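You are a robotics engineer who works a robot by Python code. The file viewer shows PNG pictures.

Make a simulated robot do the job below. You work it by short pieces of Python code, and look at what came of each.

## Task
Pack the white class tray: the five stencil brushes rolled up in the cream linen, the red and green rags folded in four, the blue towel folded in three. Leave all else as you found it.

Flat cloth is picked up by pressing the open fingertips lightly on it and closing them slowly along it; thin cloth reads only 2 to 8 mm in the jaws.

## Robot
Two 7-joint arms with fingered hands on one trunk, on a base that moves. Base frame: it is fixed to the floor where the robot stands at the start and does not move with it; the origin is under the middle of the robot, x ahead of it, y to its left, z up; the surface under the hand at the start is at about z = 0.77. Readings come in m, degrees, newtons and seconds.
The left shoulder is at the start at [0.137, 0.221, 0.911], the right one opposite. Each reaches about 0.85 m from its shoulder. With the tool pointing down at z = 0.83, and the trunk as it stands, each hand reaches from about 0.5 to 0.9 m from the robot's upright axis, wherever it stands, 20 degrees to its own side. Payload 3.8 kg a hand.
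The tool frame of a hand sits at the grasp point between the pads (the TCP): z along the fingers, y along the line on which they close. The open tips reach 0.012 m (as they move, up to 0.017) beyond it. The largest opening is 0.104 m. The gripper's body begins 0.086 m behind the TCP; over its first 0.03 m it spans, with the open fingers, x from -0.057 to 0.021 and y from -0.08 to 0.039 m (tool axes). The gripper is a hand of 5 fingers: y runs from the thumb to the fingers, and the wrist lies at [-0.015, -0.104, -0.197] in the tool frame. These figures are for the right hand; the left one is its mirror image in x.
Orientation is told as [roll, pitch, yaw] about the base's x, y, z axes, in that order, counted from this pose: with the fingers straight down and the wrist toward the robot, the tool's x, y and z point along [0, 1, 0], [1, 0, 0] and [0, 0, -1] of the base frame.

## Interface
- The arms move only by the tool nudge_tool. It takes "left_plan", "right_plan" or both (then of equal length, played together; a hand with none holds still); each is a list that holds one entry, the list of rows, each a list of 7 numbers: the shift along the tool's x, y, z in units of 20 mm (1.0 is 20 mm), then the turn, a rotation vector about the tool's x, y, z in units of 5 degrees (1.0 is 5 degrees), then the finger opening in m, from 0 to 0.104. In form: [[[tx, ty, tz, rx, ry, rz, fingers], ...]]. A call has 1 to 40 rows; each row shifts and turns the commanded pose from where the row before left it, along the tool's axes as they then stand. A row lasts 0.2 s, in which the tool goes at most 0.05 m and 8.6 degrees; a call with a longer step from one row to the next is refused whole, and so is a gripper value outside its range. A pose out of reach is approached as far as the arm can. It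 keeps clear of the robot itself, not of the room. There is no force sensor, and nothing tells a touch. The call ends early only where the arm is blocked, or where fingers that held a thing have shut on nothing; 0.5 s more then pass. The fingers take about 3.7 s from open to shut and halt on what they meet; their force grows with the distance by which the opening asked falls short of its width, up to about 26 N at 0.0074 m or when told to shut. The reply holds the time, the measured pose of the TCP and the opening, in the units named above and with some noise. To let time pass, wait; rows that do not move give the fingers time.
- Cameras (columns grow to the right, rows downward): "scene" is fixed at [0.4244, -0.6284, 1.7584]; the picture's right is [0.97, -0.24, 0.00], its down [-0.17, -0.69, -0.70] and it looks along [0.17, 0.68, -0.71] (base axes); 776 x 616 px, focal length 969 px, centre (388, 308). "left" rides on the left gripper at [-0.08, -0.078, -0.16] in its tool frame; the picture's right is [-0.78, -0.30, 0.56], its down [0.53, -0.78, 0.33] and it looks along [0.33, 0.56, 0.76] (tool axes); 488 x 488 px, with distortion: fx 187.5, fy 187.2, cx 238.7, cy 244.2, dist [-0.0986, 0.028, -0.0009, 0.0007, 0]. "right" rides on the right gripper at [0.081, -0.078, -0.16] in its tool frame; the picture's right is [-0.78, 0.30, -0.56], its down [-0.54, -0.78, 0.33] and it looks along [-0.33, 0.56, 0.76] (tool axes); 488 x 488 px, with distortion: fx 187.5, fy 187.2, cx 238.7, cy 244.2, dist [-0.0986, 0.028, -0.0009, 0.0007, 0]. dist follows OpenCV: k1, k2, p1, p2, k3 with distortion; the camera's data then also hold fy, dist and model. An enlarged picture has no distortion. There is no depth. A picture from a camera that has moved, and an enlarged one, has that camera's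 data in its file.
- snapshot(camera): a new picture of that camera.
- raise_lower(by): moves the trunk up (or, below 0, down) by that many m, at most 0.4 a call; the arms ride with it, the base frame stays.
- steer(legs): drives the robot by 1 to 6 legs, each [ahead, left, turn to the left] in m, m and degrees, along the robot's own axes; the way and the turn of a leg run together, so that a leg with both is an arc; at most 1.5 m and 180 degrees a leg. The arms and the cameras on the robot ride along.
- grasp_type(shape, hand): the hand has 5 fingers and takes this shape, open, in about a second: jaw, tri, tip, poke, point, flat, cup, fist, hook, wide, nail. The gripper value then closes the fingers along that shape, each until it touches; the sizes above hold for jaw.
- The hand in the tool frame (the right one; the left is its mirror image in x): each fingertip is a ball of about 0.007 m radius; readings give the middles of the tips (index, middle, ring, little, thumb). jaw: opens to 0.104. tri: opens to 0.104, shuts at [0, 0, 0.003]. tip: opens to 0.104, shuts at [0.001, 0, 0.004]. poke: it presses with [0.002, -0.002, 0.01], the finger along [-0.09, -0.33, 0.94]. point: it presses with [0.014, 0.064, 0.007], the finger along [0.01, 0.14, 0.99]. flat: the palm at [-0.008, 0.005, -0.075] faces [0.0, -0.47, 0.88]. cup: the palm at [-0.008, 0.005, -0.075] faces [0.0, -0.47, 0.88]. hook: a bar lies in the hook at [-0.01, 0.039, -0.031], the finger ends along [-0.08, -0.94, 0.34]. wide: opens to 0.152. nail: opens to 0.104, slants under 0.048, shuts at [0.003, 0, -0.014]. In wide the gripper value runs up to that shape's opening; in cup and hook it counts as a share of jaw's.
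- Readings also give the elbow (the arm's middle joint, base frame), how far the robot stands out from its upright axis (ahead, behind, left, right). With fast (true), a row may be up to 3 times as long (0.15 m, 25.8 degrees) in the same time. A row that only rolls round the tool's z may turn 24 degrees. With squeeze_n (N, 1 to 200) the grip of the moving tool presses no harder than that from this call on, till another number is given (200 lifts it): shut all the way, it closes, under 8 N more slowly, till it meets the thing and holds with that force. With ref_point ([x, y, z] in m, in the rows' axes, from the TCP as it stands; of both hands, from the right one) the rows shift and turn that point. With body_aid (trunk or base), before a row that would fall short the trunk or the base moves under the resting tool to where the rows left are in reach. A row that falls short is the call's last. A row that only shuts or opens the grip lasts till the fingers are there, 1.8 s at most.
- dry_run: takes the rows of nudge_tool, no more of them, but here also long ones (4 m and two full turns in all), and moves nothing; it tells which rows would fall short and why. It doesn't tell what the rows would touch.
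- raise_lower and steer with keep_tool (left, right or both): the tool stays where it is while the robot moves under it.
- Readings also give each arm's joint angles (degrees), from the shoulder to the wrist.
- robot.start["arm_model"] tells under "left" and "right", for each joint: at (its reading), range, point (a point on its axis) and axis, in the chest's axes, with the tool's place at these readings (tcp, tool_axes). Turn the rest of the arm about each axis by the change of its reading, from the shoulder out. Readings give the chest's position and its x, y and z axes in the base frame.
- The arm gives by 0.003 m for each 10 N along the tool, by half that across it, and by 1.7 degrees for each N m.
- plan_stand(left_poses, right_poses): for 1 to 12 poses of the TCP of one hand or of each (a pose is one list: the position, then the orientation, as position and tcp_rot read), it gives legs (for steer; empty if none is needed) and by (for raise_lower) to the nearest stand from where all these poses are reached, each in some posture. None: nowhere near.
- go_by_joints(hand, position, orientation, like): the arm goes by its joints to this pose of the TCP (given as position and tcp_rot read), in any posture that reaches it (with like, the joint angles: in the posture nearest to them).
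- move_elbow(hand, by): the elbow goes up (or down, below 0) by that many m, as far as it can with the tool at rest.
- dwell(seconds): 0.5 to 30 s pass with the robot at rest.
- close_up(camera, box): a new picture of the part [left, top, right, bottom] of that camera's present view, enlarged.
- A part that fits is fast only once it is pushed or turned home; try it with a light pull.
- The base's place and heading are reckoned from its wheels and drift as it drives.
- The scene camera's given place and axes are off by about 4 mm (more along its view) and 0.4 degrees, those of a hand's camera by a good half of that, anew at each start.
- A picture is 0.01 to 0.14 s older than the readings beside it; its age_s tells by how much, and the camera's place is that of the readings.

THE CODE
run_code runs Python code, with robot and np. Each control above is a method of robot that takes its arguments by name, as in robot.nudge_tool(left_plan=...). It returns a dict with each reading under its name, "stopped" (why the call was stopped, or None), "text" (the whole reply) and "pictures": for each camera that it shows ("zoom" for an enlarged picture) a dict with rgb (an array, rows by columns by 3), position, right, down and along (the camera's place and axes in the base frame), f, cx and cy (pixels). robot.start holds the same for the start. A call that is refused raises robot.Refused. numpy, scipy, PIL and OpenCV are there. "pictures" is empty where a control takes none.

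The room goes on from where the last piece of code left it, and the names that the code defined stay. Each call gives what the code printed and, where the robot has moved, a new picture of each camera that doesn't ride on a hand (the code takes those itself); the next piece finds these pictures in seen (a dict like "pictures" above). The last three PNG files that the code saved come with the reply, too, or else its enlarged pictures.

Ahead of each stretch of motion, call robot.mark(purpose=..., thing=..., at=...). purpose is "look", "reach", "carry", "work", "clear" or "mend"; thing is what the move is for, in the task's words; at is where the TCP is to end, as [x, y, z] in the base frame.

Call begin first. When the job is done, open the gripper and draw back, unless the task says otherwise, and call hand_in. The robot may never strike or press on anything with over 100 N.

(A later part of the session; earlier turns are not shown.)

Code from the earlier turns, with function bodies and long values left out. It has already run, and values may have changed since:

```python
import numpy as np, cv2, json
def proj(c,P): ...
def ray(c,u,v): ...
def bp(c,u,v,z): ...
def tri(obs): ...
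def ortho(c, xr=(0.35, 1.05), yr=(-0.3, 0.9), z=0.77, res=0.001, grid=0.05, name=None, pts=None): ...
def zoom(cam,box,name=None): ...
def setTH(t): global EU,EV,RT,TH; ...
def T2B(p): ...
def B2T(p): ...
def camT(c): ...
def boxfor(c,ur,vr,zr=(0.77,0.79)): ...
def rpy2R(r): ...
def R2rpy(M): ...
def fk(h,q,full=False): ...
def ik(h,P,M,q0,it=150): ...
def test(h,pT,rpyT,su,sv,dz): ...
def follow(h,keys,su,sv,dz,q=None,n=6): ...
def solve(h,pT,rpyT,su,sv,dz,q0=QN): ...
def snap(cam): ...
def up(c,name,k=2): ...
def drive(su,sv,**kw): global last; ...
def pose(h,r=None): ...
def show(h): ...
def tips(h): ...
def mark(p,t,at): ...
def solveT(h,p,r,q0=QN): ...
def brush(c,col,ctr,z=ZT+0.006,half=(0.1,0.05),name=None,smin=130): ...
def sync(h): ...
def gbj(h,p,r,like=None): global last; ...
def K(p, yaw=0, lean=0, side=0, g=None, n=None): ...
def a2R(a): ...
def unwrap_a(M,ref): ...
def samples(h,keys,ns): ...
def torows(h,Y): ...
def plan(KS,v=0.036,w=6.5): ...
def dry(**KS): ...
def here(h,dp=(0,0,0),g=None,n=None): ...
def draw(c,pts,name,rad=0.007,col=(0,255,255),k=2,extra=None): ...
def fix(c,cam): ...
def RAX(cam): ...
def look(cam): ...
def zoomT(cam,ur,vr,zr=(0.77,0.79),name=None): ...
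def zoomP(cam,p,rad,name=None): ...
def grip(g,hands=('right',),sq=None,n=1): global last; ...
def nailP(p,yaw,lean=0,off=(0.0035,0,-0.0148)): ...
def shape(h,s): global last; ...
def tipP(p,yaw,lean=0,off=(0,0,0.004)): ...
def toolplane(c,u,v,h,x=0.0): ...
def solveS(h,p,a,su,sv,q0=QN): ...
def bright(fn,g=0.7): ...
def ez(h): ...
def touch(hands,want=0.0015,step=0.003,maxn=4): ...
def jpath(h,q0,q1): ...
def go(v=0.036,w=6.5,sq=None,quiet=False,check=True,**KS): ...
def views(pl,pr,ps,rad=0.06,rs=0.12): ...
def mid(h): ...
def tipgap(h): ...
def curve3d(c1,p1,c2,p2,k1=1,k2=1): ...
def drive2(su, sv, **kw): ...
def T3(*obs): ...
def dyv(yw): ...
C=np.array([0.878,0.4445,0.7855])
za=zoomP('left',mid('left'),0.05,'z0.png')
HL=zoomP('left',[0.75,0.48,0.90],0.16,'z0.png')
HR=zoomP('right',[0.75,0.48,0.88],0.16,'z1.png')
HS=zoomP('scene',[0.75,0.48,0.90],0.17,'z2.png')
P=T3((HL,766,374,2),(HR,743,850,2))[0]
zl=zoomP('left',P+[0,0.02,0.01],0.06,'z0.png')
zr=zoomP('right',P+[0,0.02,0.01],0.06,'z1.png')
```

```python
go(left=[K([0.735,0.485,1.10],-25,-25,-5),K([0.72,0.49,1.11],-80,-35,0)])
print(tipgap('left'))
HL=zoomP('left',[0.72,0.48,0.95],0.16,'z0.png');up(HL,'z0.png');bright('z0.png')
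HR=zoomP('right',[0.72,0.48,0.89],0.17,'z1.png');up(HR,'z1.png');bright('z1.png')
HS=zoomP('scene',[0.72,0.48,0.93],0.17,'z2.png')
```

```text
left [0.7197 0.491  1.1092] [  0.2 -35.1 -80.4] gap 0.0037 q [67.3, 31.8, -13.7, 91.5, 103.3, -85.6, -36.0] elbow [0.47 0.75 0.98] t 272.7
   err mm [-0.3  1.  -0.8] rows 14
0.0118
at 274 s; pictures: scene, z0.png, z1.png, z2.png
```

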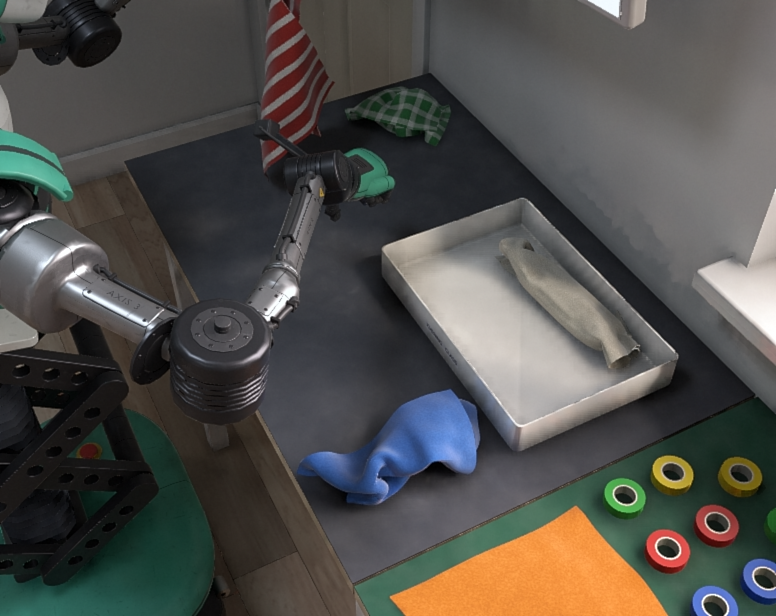

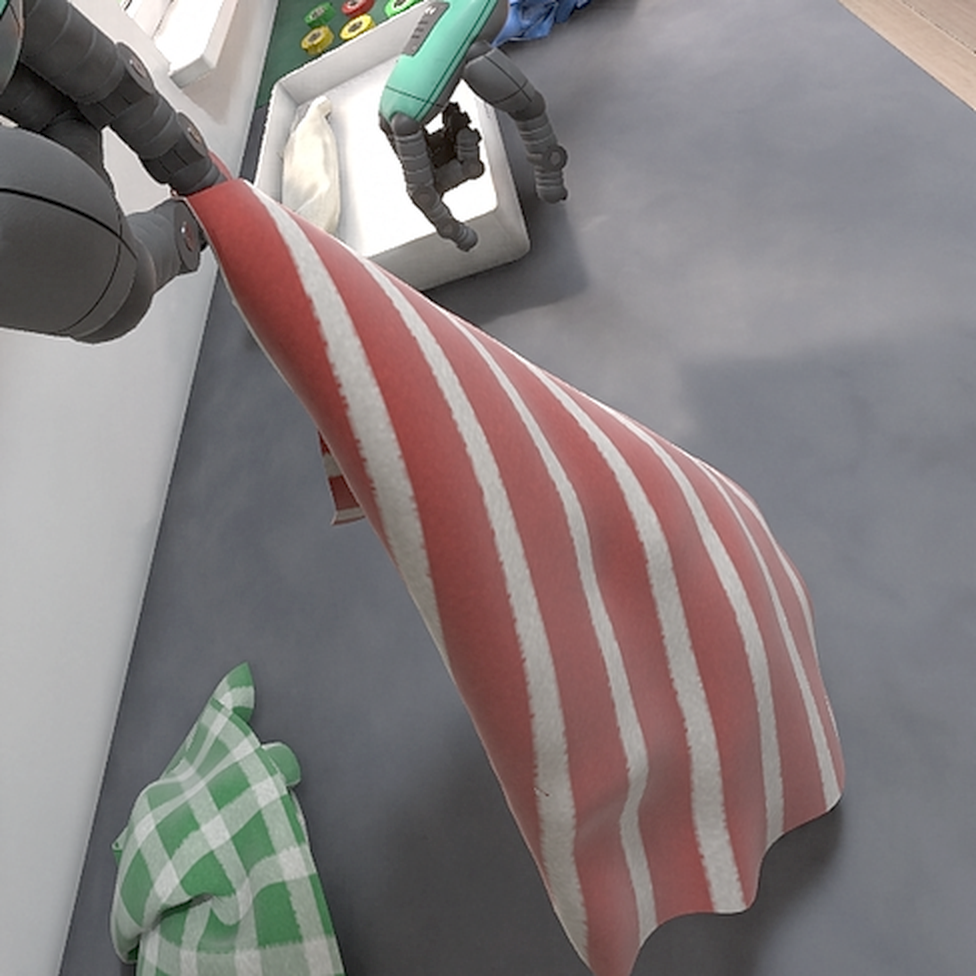

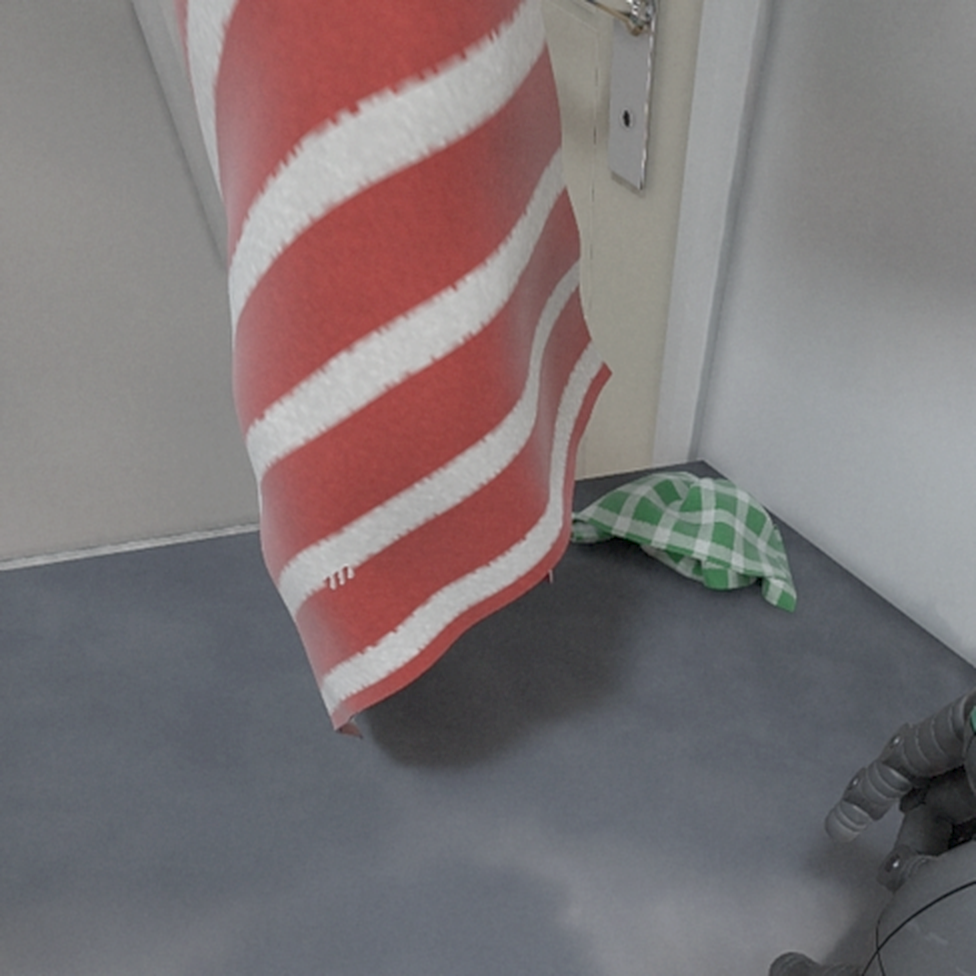

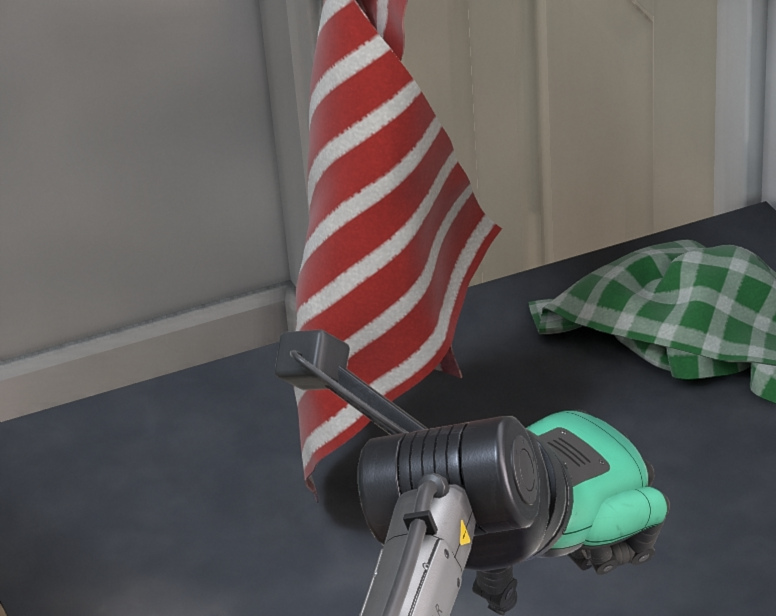

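```python
print('b',T3((HR,611,372,2),(HS,501,228,1)),T3((HL,333,524,2),(HS,501,228,1)),T3((HL,333,524,2),(HR,611,372,2)))
for a,b in (((595,349),(488,220)),((580,275),(473,190)),((564,168),(456,156)),((543,20),(439,124))): print('stripe end',T3((HR,*a,2),(HS,*b,1)))
curve3d(HR,[(595,405),(580,445),(574,490),(570,540),(550,570),(500,605),(440,655),(380,700)],HS,[(501,228),(480,262),(466,295),(456,330),(447,355),(425,378),(395,397),(360,428),(325,458),(308,480)],2,1)
print('d',T3((HR,360,738,2),(HS,316,492,1)),'c',T3((HR,551,581,2),(HS,462,377,1)))
print(pose('left')[0],mid('left'))
```

```text
b (array([0.7954, 0.4945, 0.9259]), array([0.0014, 0.0014])) (array([0.7899, 0.4834, 0.9353]), array([0.0003, 0.0003])) (array([0.7895, 0.483 , 0.9315]), array([0.0029, 0.0029]))
stripe end (array([0.7874, 0.4945, 0.9339]), array([0.0009, 0.0009]))
stripe end (array([0.7773, 0.4906, 0.9585]), array([0.0005, 0.0005]))
stripe end (array([0.7651, 0.4827, 0.9872]), array([0.0005, 0.0005]))
stripe end (array([0.7519, 0.4726, 1.0155]), array([0.0002, 0.0002]))
(np.float64(595.0), np.float64(405.0)) [0.7704 0.4721 0.9239] 0.0 at 1.1
(np.float64(580.0), np.float64(445.0)) [0.762  0.47   0.9106] 0.0001 at 1.8
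(np.float64(574.0), np.float64(490.0)) [0.7503 0.4584 0.9005] 0.0 at 2.8
(np.float64(570.0), np.float64(540.0)) [0.7339 0.4395 0.8944] 0.0 at 4.0
(np.float64(550.0), np.float64(570.0)) [0.718  0.4297 0.8925] 0.0001 at 4.9
(np.float64(500.0), np.float64(605.0)) [0.6967 0.4273 0.8864] 0.0 at 6.0
(np.float64(440.0), np.float64(655.0)) [0.6762 0.4318 0.8693] 0.0001 at 7.0
(np.float64(380.0), np.float64(700.0)) [0.6581 0.4418 0.8486] 0.0 at 8.0
d (array([0.6533, 0.4545, 0.8186]), array([0.0018, 0.0018])) c (array([0.7648, 0.4947, 0.8321]), array([0.0028, 0.0028]))
[0.71971645 0.4909858  1.1092    ] [0.72124281 0.49306709 1.10776005]
at 274 s; pictures: none, as the robot has not moved
```

```python
mark('reach','second corner of the red rag',[0.65,0.47,0.94])
go(left=[K([0.66,0.495,1.11],-92,-35,0,n=6),K([0.585,0.49,1.11],-105,-35,0,n=7)],right=[K([0.73,0.32,0.91],62,-4,14,g=0.043,n=6),K([0.715,0.42,0.945],98,0,14,g=0.04,n=7)])
print(tipgap('left'))
HL=zoomP('left',[0.65,0.47,0.94],0.11,'z0.png');up(HL,'z0.png');bright('z0.png')
HR=zoomP('right',[0.65,0.47,0.94],0.1,'z1.png');up(HR,'z1.png');bright('z1.png')
HS=zoomP('scene',[0.65,0.47,0.94],0.12,'z2.png')
```

```text
left [0.5851 0.4915 1.1091] [   0.   -35.3 -105. ] gap 0.0037 q [59.9, 31.9, -8.1, 104.7, 122.0, -98.4, -35.4] elbow [0.45 0.75 0.96] t 277.4
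   err mm [ 0.1  1.5 -0.9] rows 14
right [0.7154 0.4205 0.9455] [14.1  0.  98.2] gap 0.0398 q [97.4, 12.0, -75.4, 57.3, 116.3, -86.3, -47.7] elbow [0.54 0.12 1.09] t 277.4
   err mm [0.4 0.5 0.5] rows 14
0.0115
at 281 s; pictures: scene, z0.png, z1.png, z2.png
```

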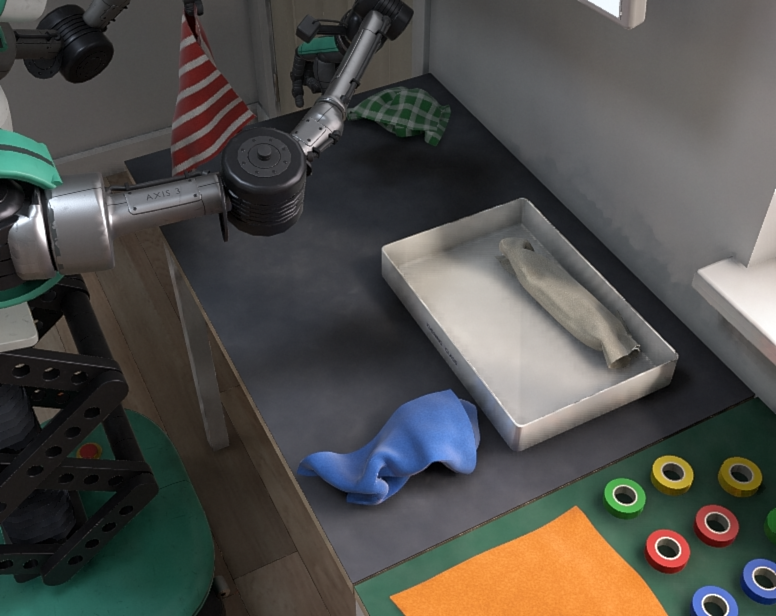

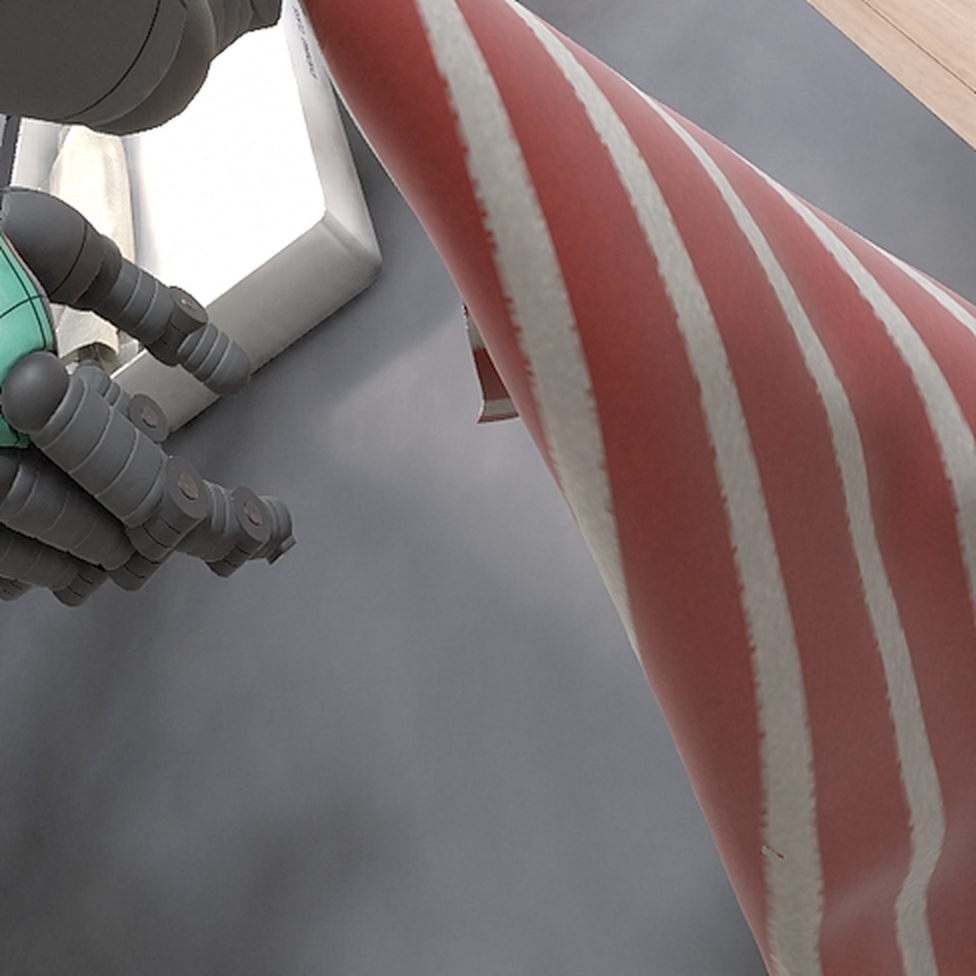

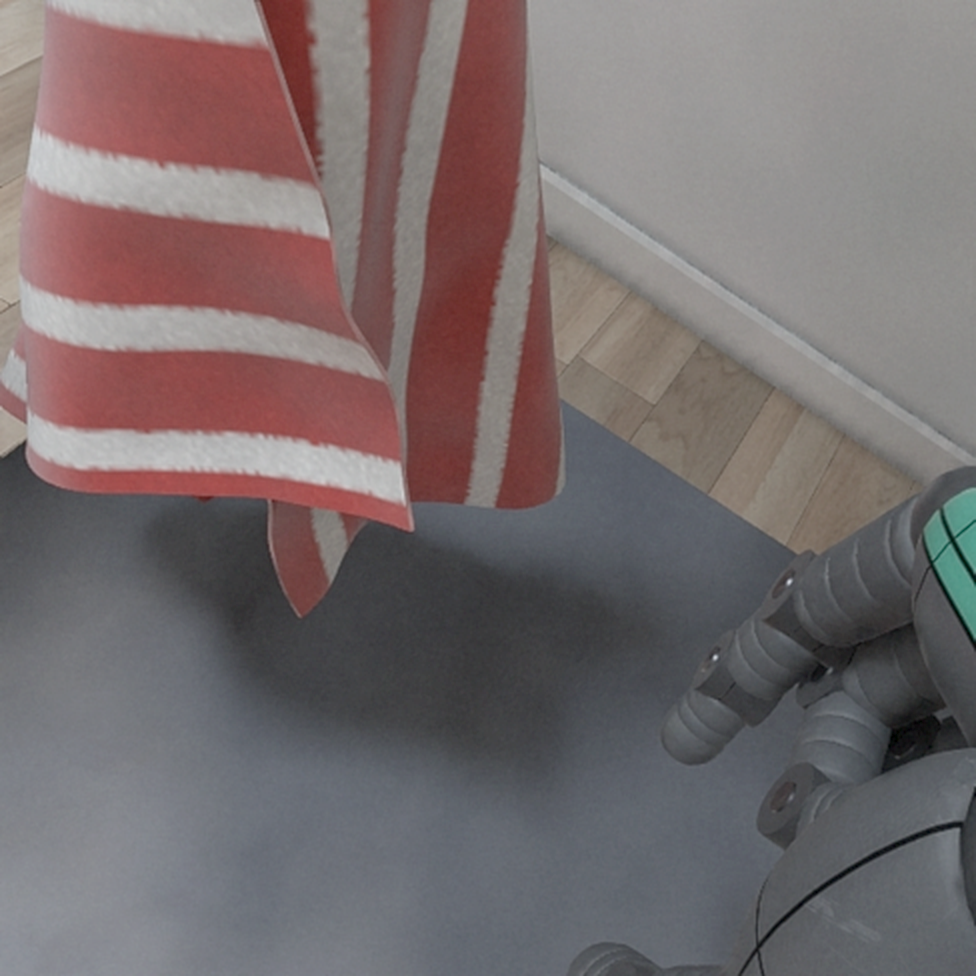

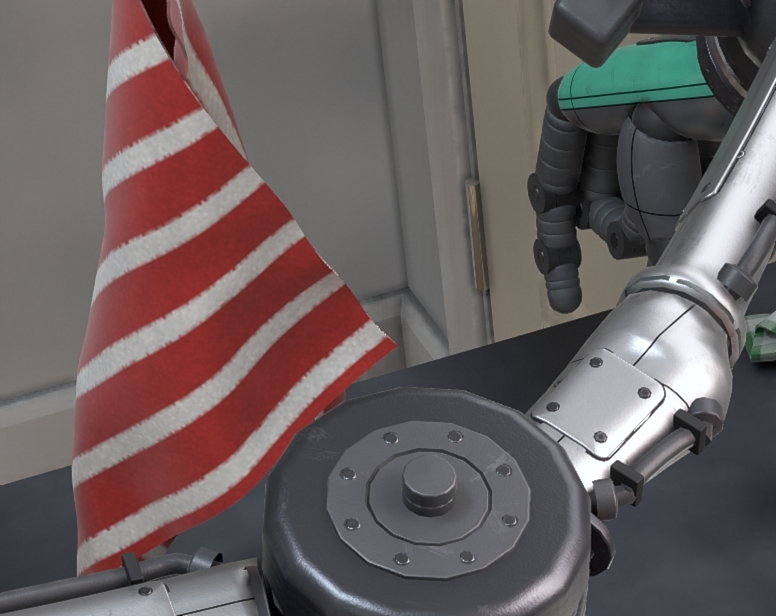

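```python
print(T3((HL,477,423,2),(HR,413,530,2),(HS,397,345,1)))
print(T3((HR,413,530,2),(HS,397,345,1)))
print(T3((HL,477,423,2),(HS,397,345,1)))
for a_,b_ in [((403,481),(378,328)),((378,366),(340,279)),((323,210),(299,228))]:
    print(T3((HR,*a_,2),(HS,*b_,1)))
print('idx', T3((HS,563,295,1),(HL,275,525,2)))
show('left'); show('right')
print(tips('right')); print(tips('left'))
import inspect
```

```text
(array([0.6443, 0.4539, 0.9366]), array([0.0045, 0.006 , 0.0024]))
(array([0.642 , 0.4466, 0.943 ]), array([0.0028, 0.0028]))
(array([0.6479, 0.455 , 0.9347]), array([0.0009, 0.0009]))
(array([0.6362, 0.4496, 0.951 ]), array([0.003, 0.003]))
(array([0.6254, 0.4521, 0.9743]), array([0.002, 0.002]))
(array([0.6123, 0.4511, 1.0007]), array([0.0015, 0.0015]))
idx (array([0.7145, 0.4484, 0.9403]), array([0.0004, 0.0004]))
left [0.5851 0.4915 1.1091] [   0.   -35.3 -105. ] gap 0.0037 q [59.9, 31.9, -8.1, 104.7, 122.0, -98.4, -35.4] elbow [0.45 0.75 0.96] t 277.4
right [0.7154 0.4205 0.9455] [14.1  0.  98.2] gap 0.0398 q [97.4, 12.0, -75.4, 57.3, 116.3, -86.3, -47.7] elbow [0.54 0.12 1.09] t 277.4
[[0.71064651 0.44726672 0.94181449]
 [0.73532429 0.41938356 0.99049289]
 [0.75346156 0.4193545  0.99258297]
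 [0.76618281 0.41986307 0.99661923]
 [0.71872259 0.39276114 0.94246904]]
[[0.58166689 0.4922186  1.10763452]
 [0.60207439 0.52305684 1.15631385]
 [0.62057674 0.52408783 1.15931387]
 [0.63248394 0.52485337 1.16334034]
 [0.59312681 0.49324625 1.10666287]]
at 281 s; pictures: none, as the robot has not moved
```

```python
HL=look('left');HR=look('right');HS=look('scene')
up(HL,'a.png');up(HR,'b.png')
zoomP('scene',(0.64,0.45,0.95),0.17,'c.png')
```

```text
at 281 s; pictures: a.png, b.png, c.png
```

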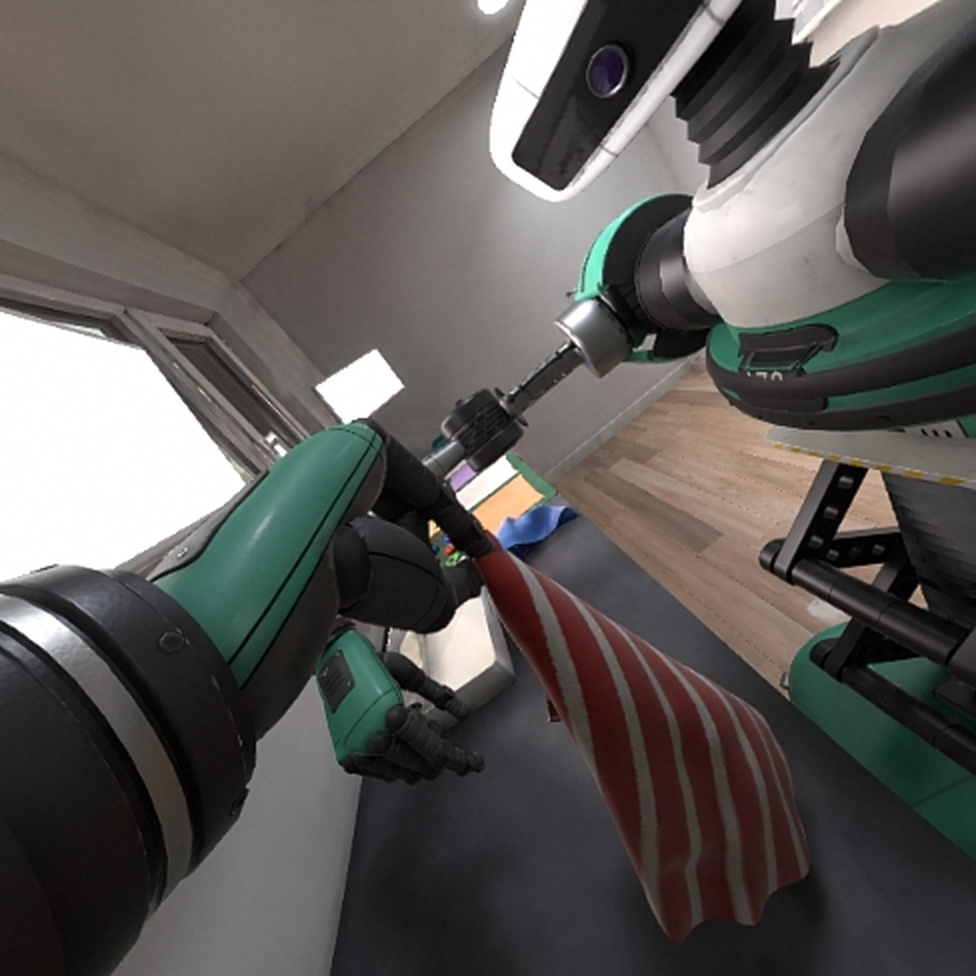

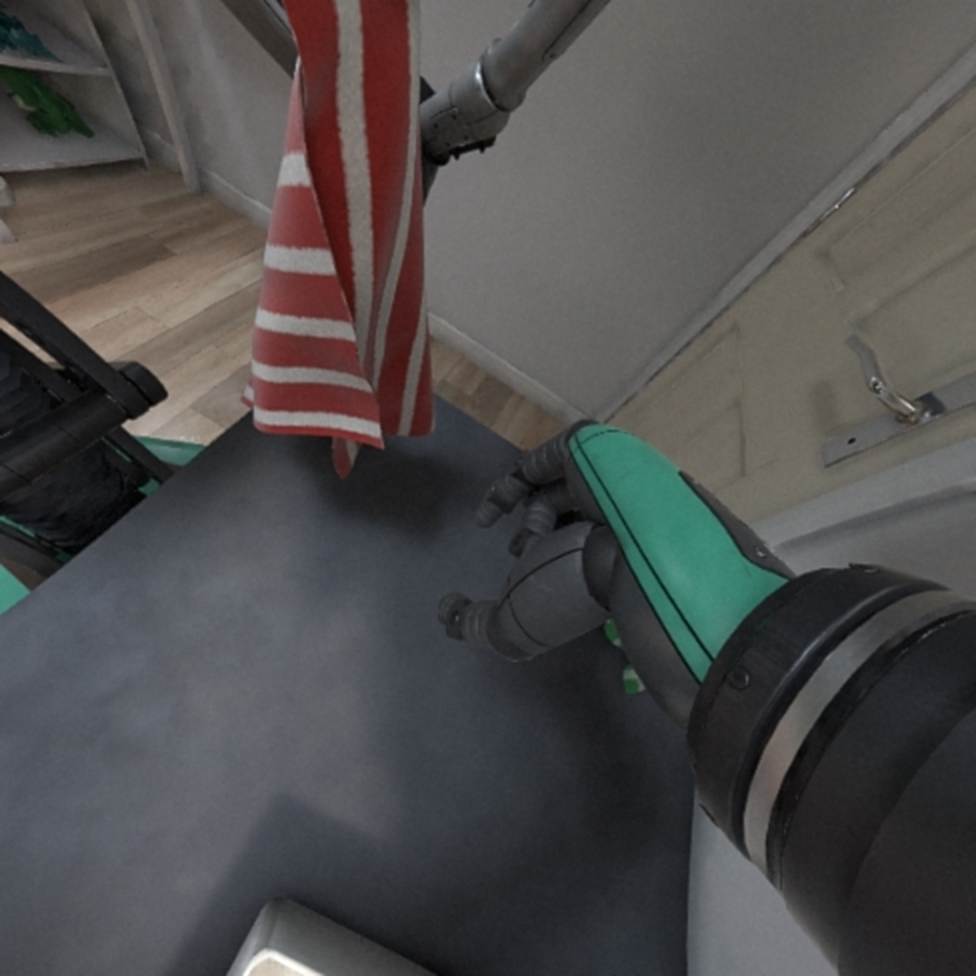

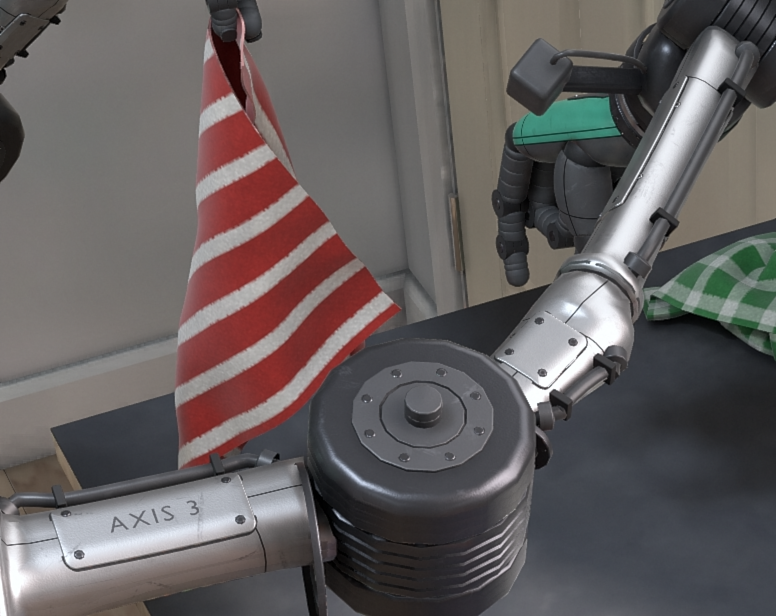

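```python
ZL=zoomP('left',(0.64,0.452,0.945),0.06,'z0.png');bright('z0.png')
ZR=zoomP('right',(0.63,0.45,0.95),0.06,'z1.png');bright('z1.png')
ZS=zoomP('scene',(0.66,0.45,0.95),0.09,'z2.png')
```

```text
at 281 s; pictures: z0.png, z1.png, z2.png
```

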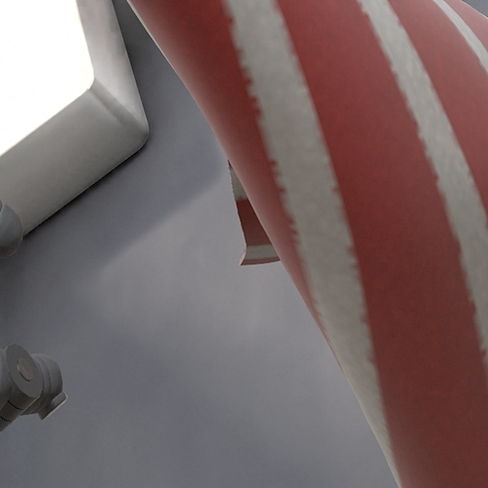

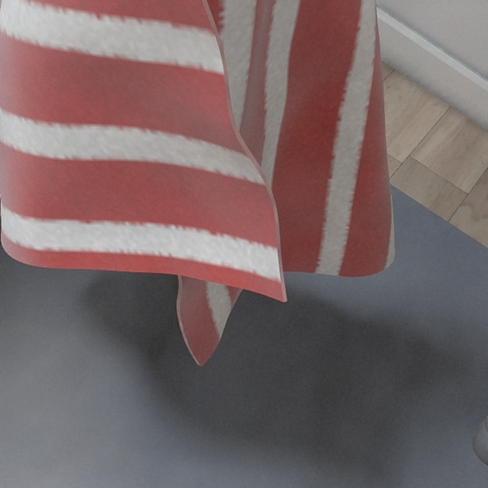

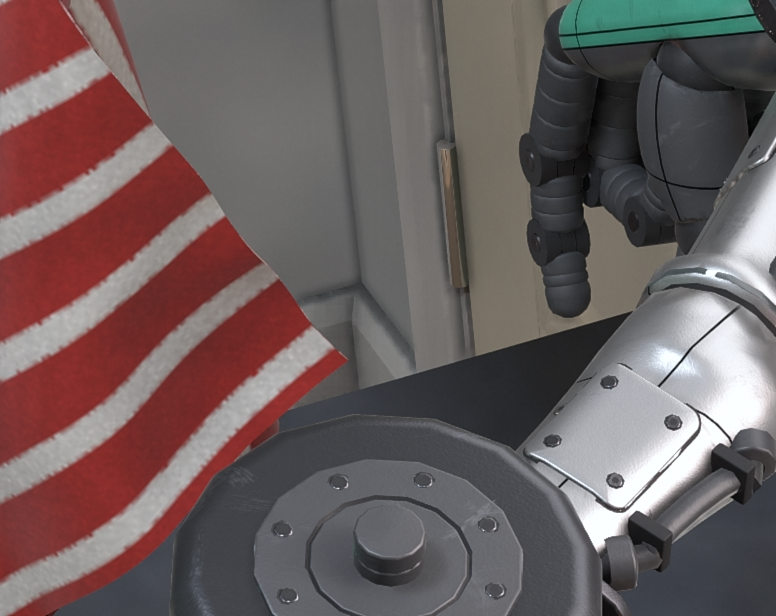

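```python
print('b',T3((ZL,241,265,1),(ZR,286,301,1),(ZS,347,359,1)))
print('b RS',T3((ZR,286,301,1),(ZS,347,359,1)))
print('b LS',T3((ZL,241,265,1),(ZS,347,359,1)))
print('s1',T3((ZR,279,265,1),(ZS,323,336,1)))
print('s2',T3((ZR,255,168,1),(ZS,269,270,1)))
print('s3',T3((ZR,221,55,1),(ZS,218,205,1)))
try:
    print(curve3d(ZS,[(347,359),(310,390),(275,419),(240,452),(205,490),(170,530),(120,570),(60,605)],ZR,[(286,301),(250,291),(215,282),(180,276),(130,272),(70,270),(25,264),(3,248)],1,1))
except Exception as e: print(e)
```

```text
b (array([0.6442, 0.4507, 0.9373]), array([0.0023, 0.0034, 0.0015]))
b RS (array([0.643 , 0.4456, 0.9421]), array([0.0012, 0.0012]))
b LS (array([0.646 , 0.4519, 0.9366]), array([0., 0.]))
s1 (array([0.6375, 0.4486, 0.9501]), array([0.0012, 0.0012]))
s2 (array([0.625 , 0.4514, 0.9746]), array([0.001, 0.001]))
s3 (array([0.6131, 0.4521, 0.9991]), array([0.0007, 0.0007]))
(np.float64(347.0), np.float64(359.0)) [0.643  0.4456 0.9421] 0.0012 at 0.0
(np.float64(310.0), np.float64(390.0)) [0.6342 0.4535 0.9285] 0.0 at 0.5
(np.float64(275.0), np.float64(419.0)) [0.6224 0.4535 0.922 ] 0.0 at 1.5
(np.float64(240.0), np.float64(452.0)) [0.6108 0.4542 0.9136] 0.0 at 2.5
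(np.float64(205.0), np.float64(490.0)) [0.5988 0.4551 0.9034] 0.0 at 3.3
(np.float64(170.0), np.float64(530.0)) [0.5865 0.4549 0.8932] 0.0 at 4.0
(np.float64(120.0), np.float64(570.0)) [0.5645 0.4353 0.899 ] 0.0 at 6.2
(np.float64(60.0), np.float64(605.0)) [0.5484 0.4436 0.885 ] 0.0017 at 7.0
None
at 281 s; pictures: none, as the robot has not moved
```

```python
mark('reach','red rag',(0.617,0.452,0.948))
go(right=[K((0.675,0.449,0.947),yaw=95,side=14,g=0.032),K((0.617,0.452,0.948),yaw=92,side=14,g=0.028)],v=0.025)
views((0.62,0.452,0.95),(0.62,0.452,0.95),(0.62,0.452,0.96),0.07,0.12)
```

```text
right [0.6171 0.4518 0.9482] [13.9  0.1 92. ] gap 0.0299 q [97.3, 23.4, -78.7, 90.5, 113.5, -71.3, -23.3] elbow [0.53 0.07 1.08] t 282.5
   err mm [ 0.1 -0.2  0.2] rows 5
at 283 s; pictures: scene, z0.png, z1.png, z2.png
```

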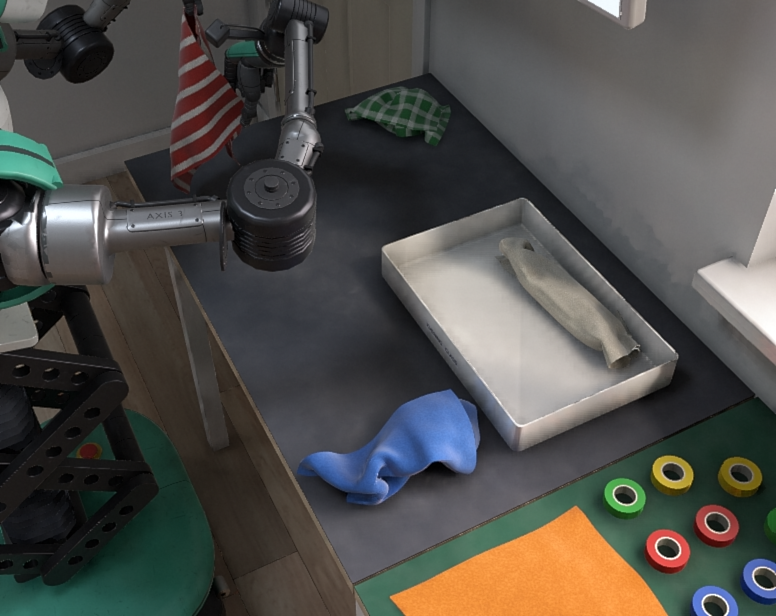

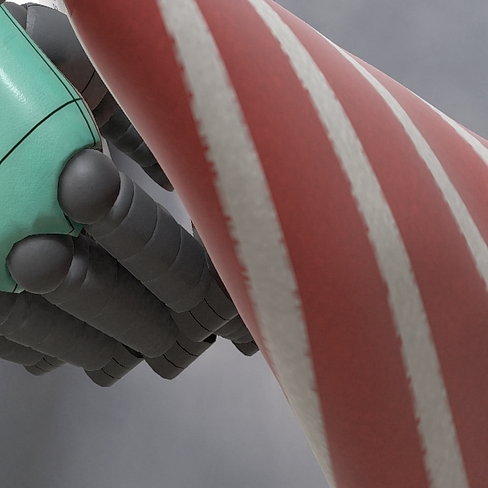

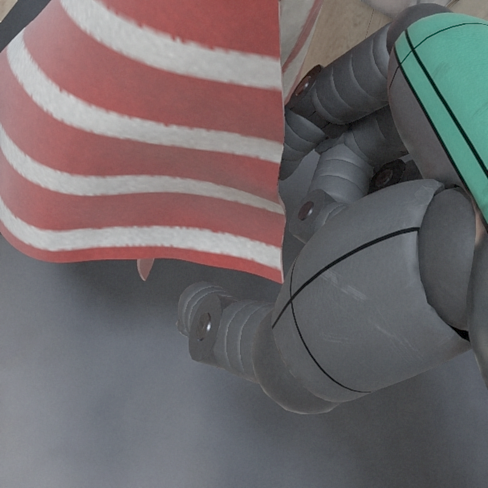

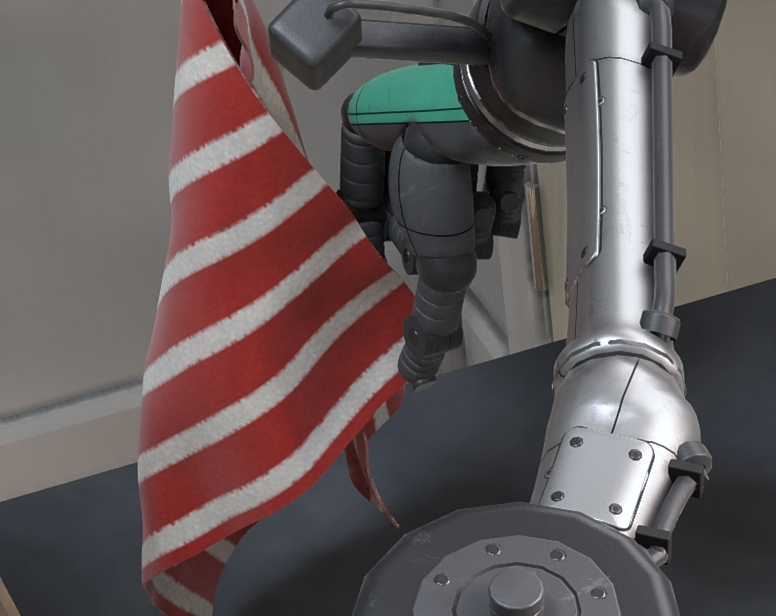

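```python
ZR=zoomP('right',(0.62,0.452,0.95),0.06,'z1.png')
ZS=zoomP('scene',(0.62,0.452,0.95),0.08,'z2.png')
P=mid('right');print(P)
t=tips('right')
draw(ZR,[P,t[0],t[4]],'z1.png');draw(ZS,[P,t[0],t[4]],'z2.png')
print(proj(ZR,P),proj(ZS,P))
```

```text
[0.6155513  0.45126166 0.94436508]
[[222.91403331 241.52163675]] [[377.8473796  334.82311067]]
at 283 s; pictures: z1.png, z2.png
```

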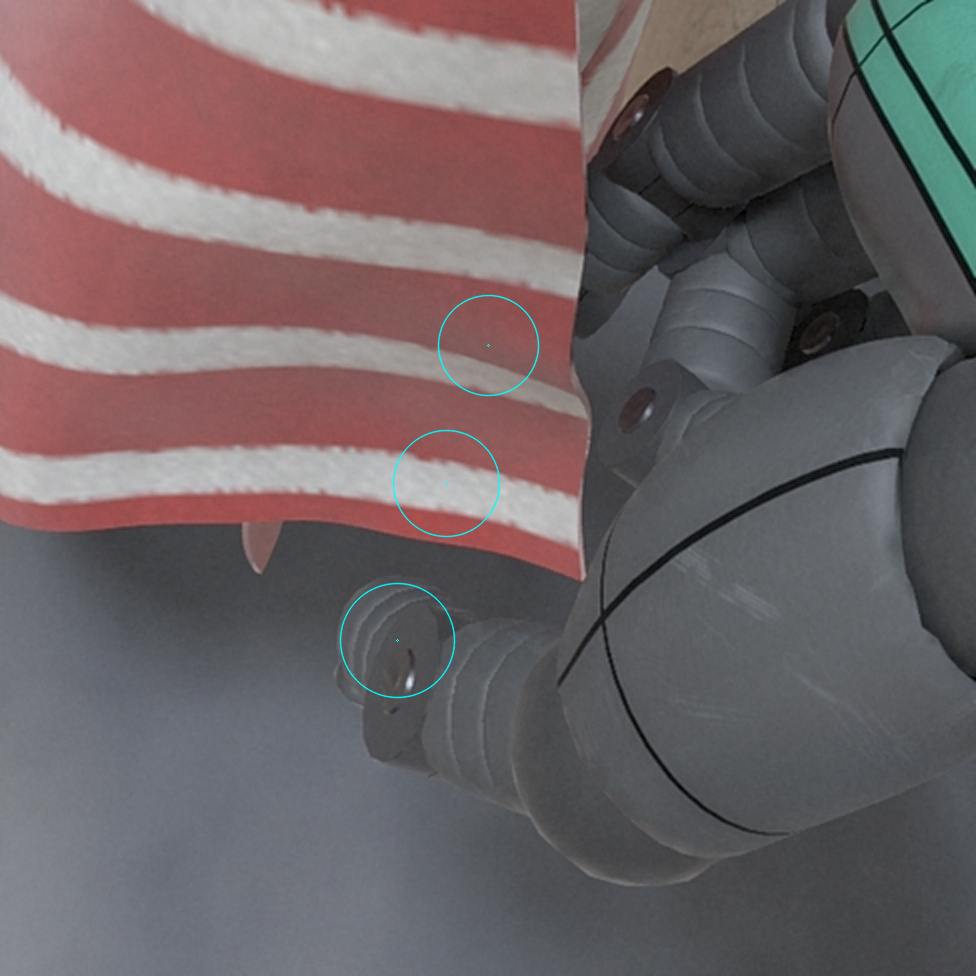

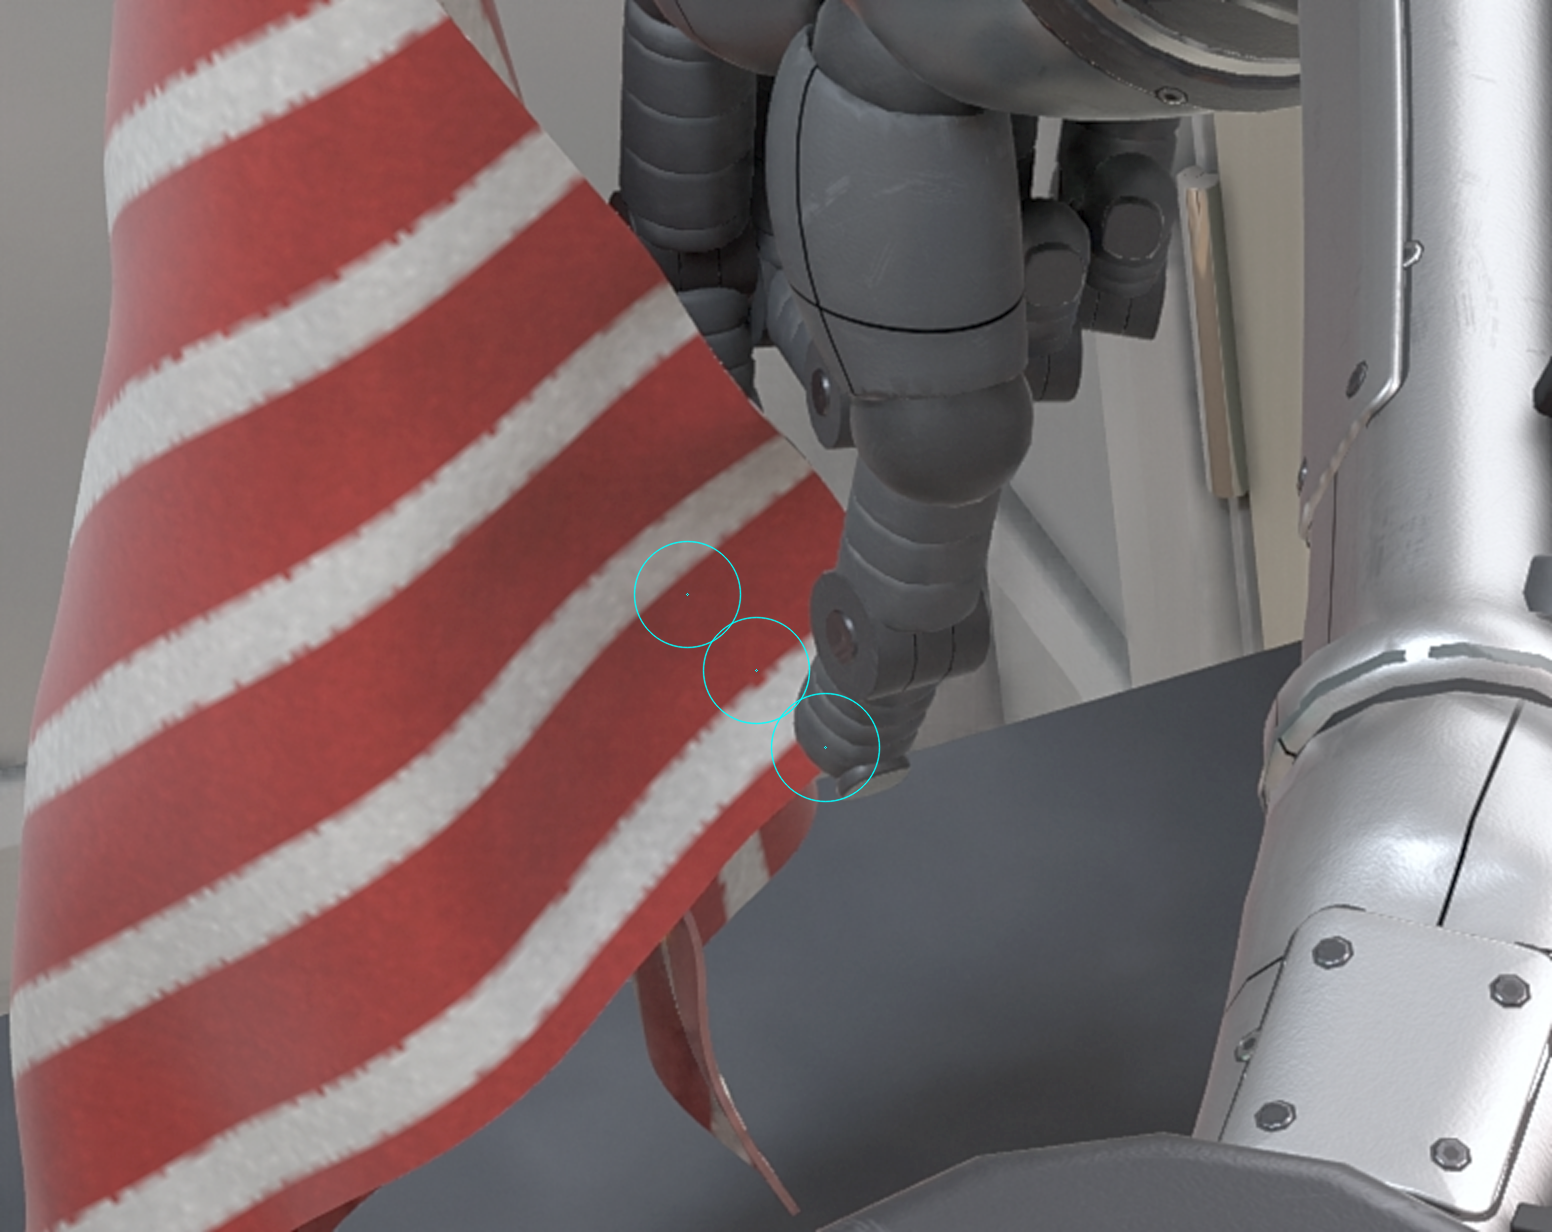

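```python
mark('reach','red rag',(0.615,0.452,0.953))
go(right=[K((0.615,0.452,0.953),yaw=92,side=14,g=0.016,n=2),K((0.615,0.452,0.953),yaw=92,side=14,g=0.0,n=4)],sq=14)
print(tipgap('right'),tipgap('left'))
views((0.62,0.452,0.95),(0.62,0.452,0.95),(0.62,0.452,0.96),0.07,0.12)
```

```text
right [0.6153 0.4521 0.9528] [13.9  0.1 92.1] gap 0.0037 q [97.7, 23.4, -78.3, 90.7, 113.7, -71.7, -22.9] elbow [0.53 0.07 1.08] t 285.4
   err mm [ 0.3  0.1 -0.2] rows 6
0.0147 0.0115
at 288 s; pictures: scene, z0.png, z1.png, z2.png
```

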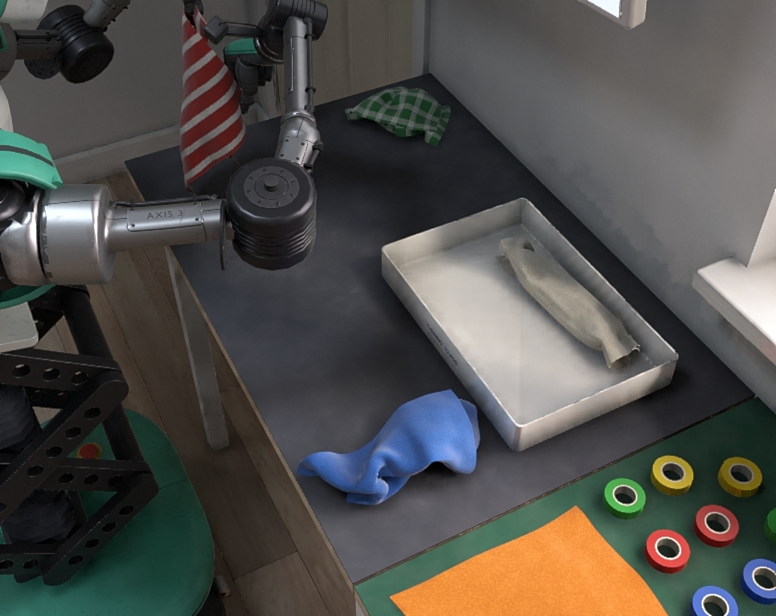

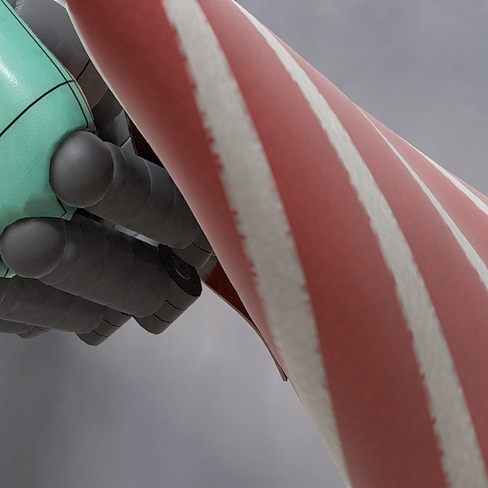

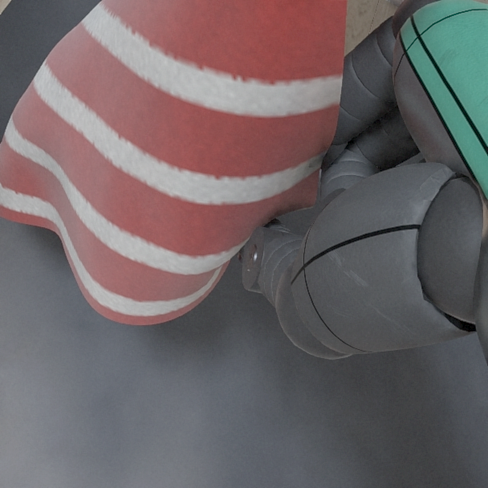

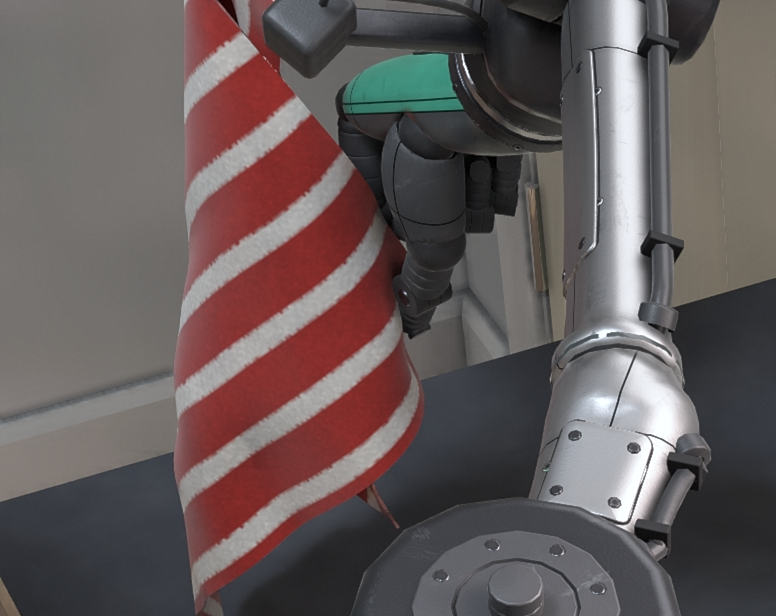

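```python
mark('work','red rag',(0.65,0.31,1.025))
Ls=[np.array(p) for p in [(0.60,0.49,1.10),(0.62,0.485,1.075),(0.64,0.48,1.045),(0.655,0.477,1.03)]]
D=[np.array(d) for d in [(0.05,-0.085,-0.13),(0.045,-0.135,-0.08),(0.015,-0.16,-0.03),(-0.005,-0.165,-0.005)]]
print([np.linalg.norm(d).round(3) for d in D])
Lk=[K(Ls[0],yaw=-85,lean=-32,side=-4),K(Ls[1],yaw=-52,lean=-28,side=-10),K(Ls[2],yaw=-20,lean=-22,side=-14),K(Ls[3],yaw=0,lean=-18,side=-14)]
Rk=[K(Ls[0]+D[0],yaw=72,lean=-8,side=14),K(Ls[1]+D[1],yaw=44,lean=-14,side=14),K(Ls[2]+D[2],yaw=17,lean=-18,side=14),K(Ls[3]+D[3],yaw=0,lean=-18,side=14)]
dry(left=Lk,right=Rk)
for k in Lk: print(solveT('left',k['p'],k['a']))
for k in Rk: print(solveT('right',k['p'],k['a']))
```

```text
[np.float64(0.163), np.float64(0.163), np.float64(0.163), np.float64(0.165)]
18 rows: every row is in reach
left fingertips at the last pose, as now bent (base frame): [[0.527, 0.613, 1.029], [0.503, 0.634, 1.082], [0.497, 0.651, 1.083], [0.492, 0.663, 1.085], [0.521, 0.622, 1.026]]
right fingertips at the last pose, as now bent (base frame): [[0.56, 0.457, 1.025], [0.547, 0.427, 1.077], [0.548, 0.409, 1.078], [0.549, 0.397, 1.08], [0.563, 0.445, 1.025]]
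(array([ 57.,  46., -12., 113., 118., -82., -28.]), 0, 31, array([0.42, 0.8 , 0.97]))
(array([ 55.,  68., -20., 129., 103., -54.,   1.]), 0, 15, array([0.35, 0.87, 1.03]))
(array([ 80.,  73., -50., 140.,  66., -57.,  54.]), 0, 4, array([0.36, 0.87, 1.08]))
(array([ 97.,  63., -68., 140.,  52., -77.,  81.]), 0, 4, array([0.41, 0.85, 1.1 ]))
(array([ 81.,  34., -58., 102.,  97., -70.,  -8.]), 0, 42, array([0.49, 0.01, 1.02]))
(array([ 79.,  51., -56., 120.,  81., -59.,  23.]), 0, 24, array([ 0.44, -0.06,  1.04]))
(array([ 87.,  59., -62., 136.,  56., -66.,  64.]), 0, 8, array([ 0.41, -0.08,  1.07]))
(array([102.,  55., -74., 139.,  49., -81.,  87.]), 0, 5, array([ 0.44, -0.07,  1.11]))
at 288 s; pictures: scene
```

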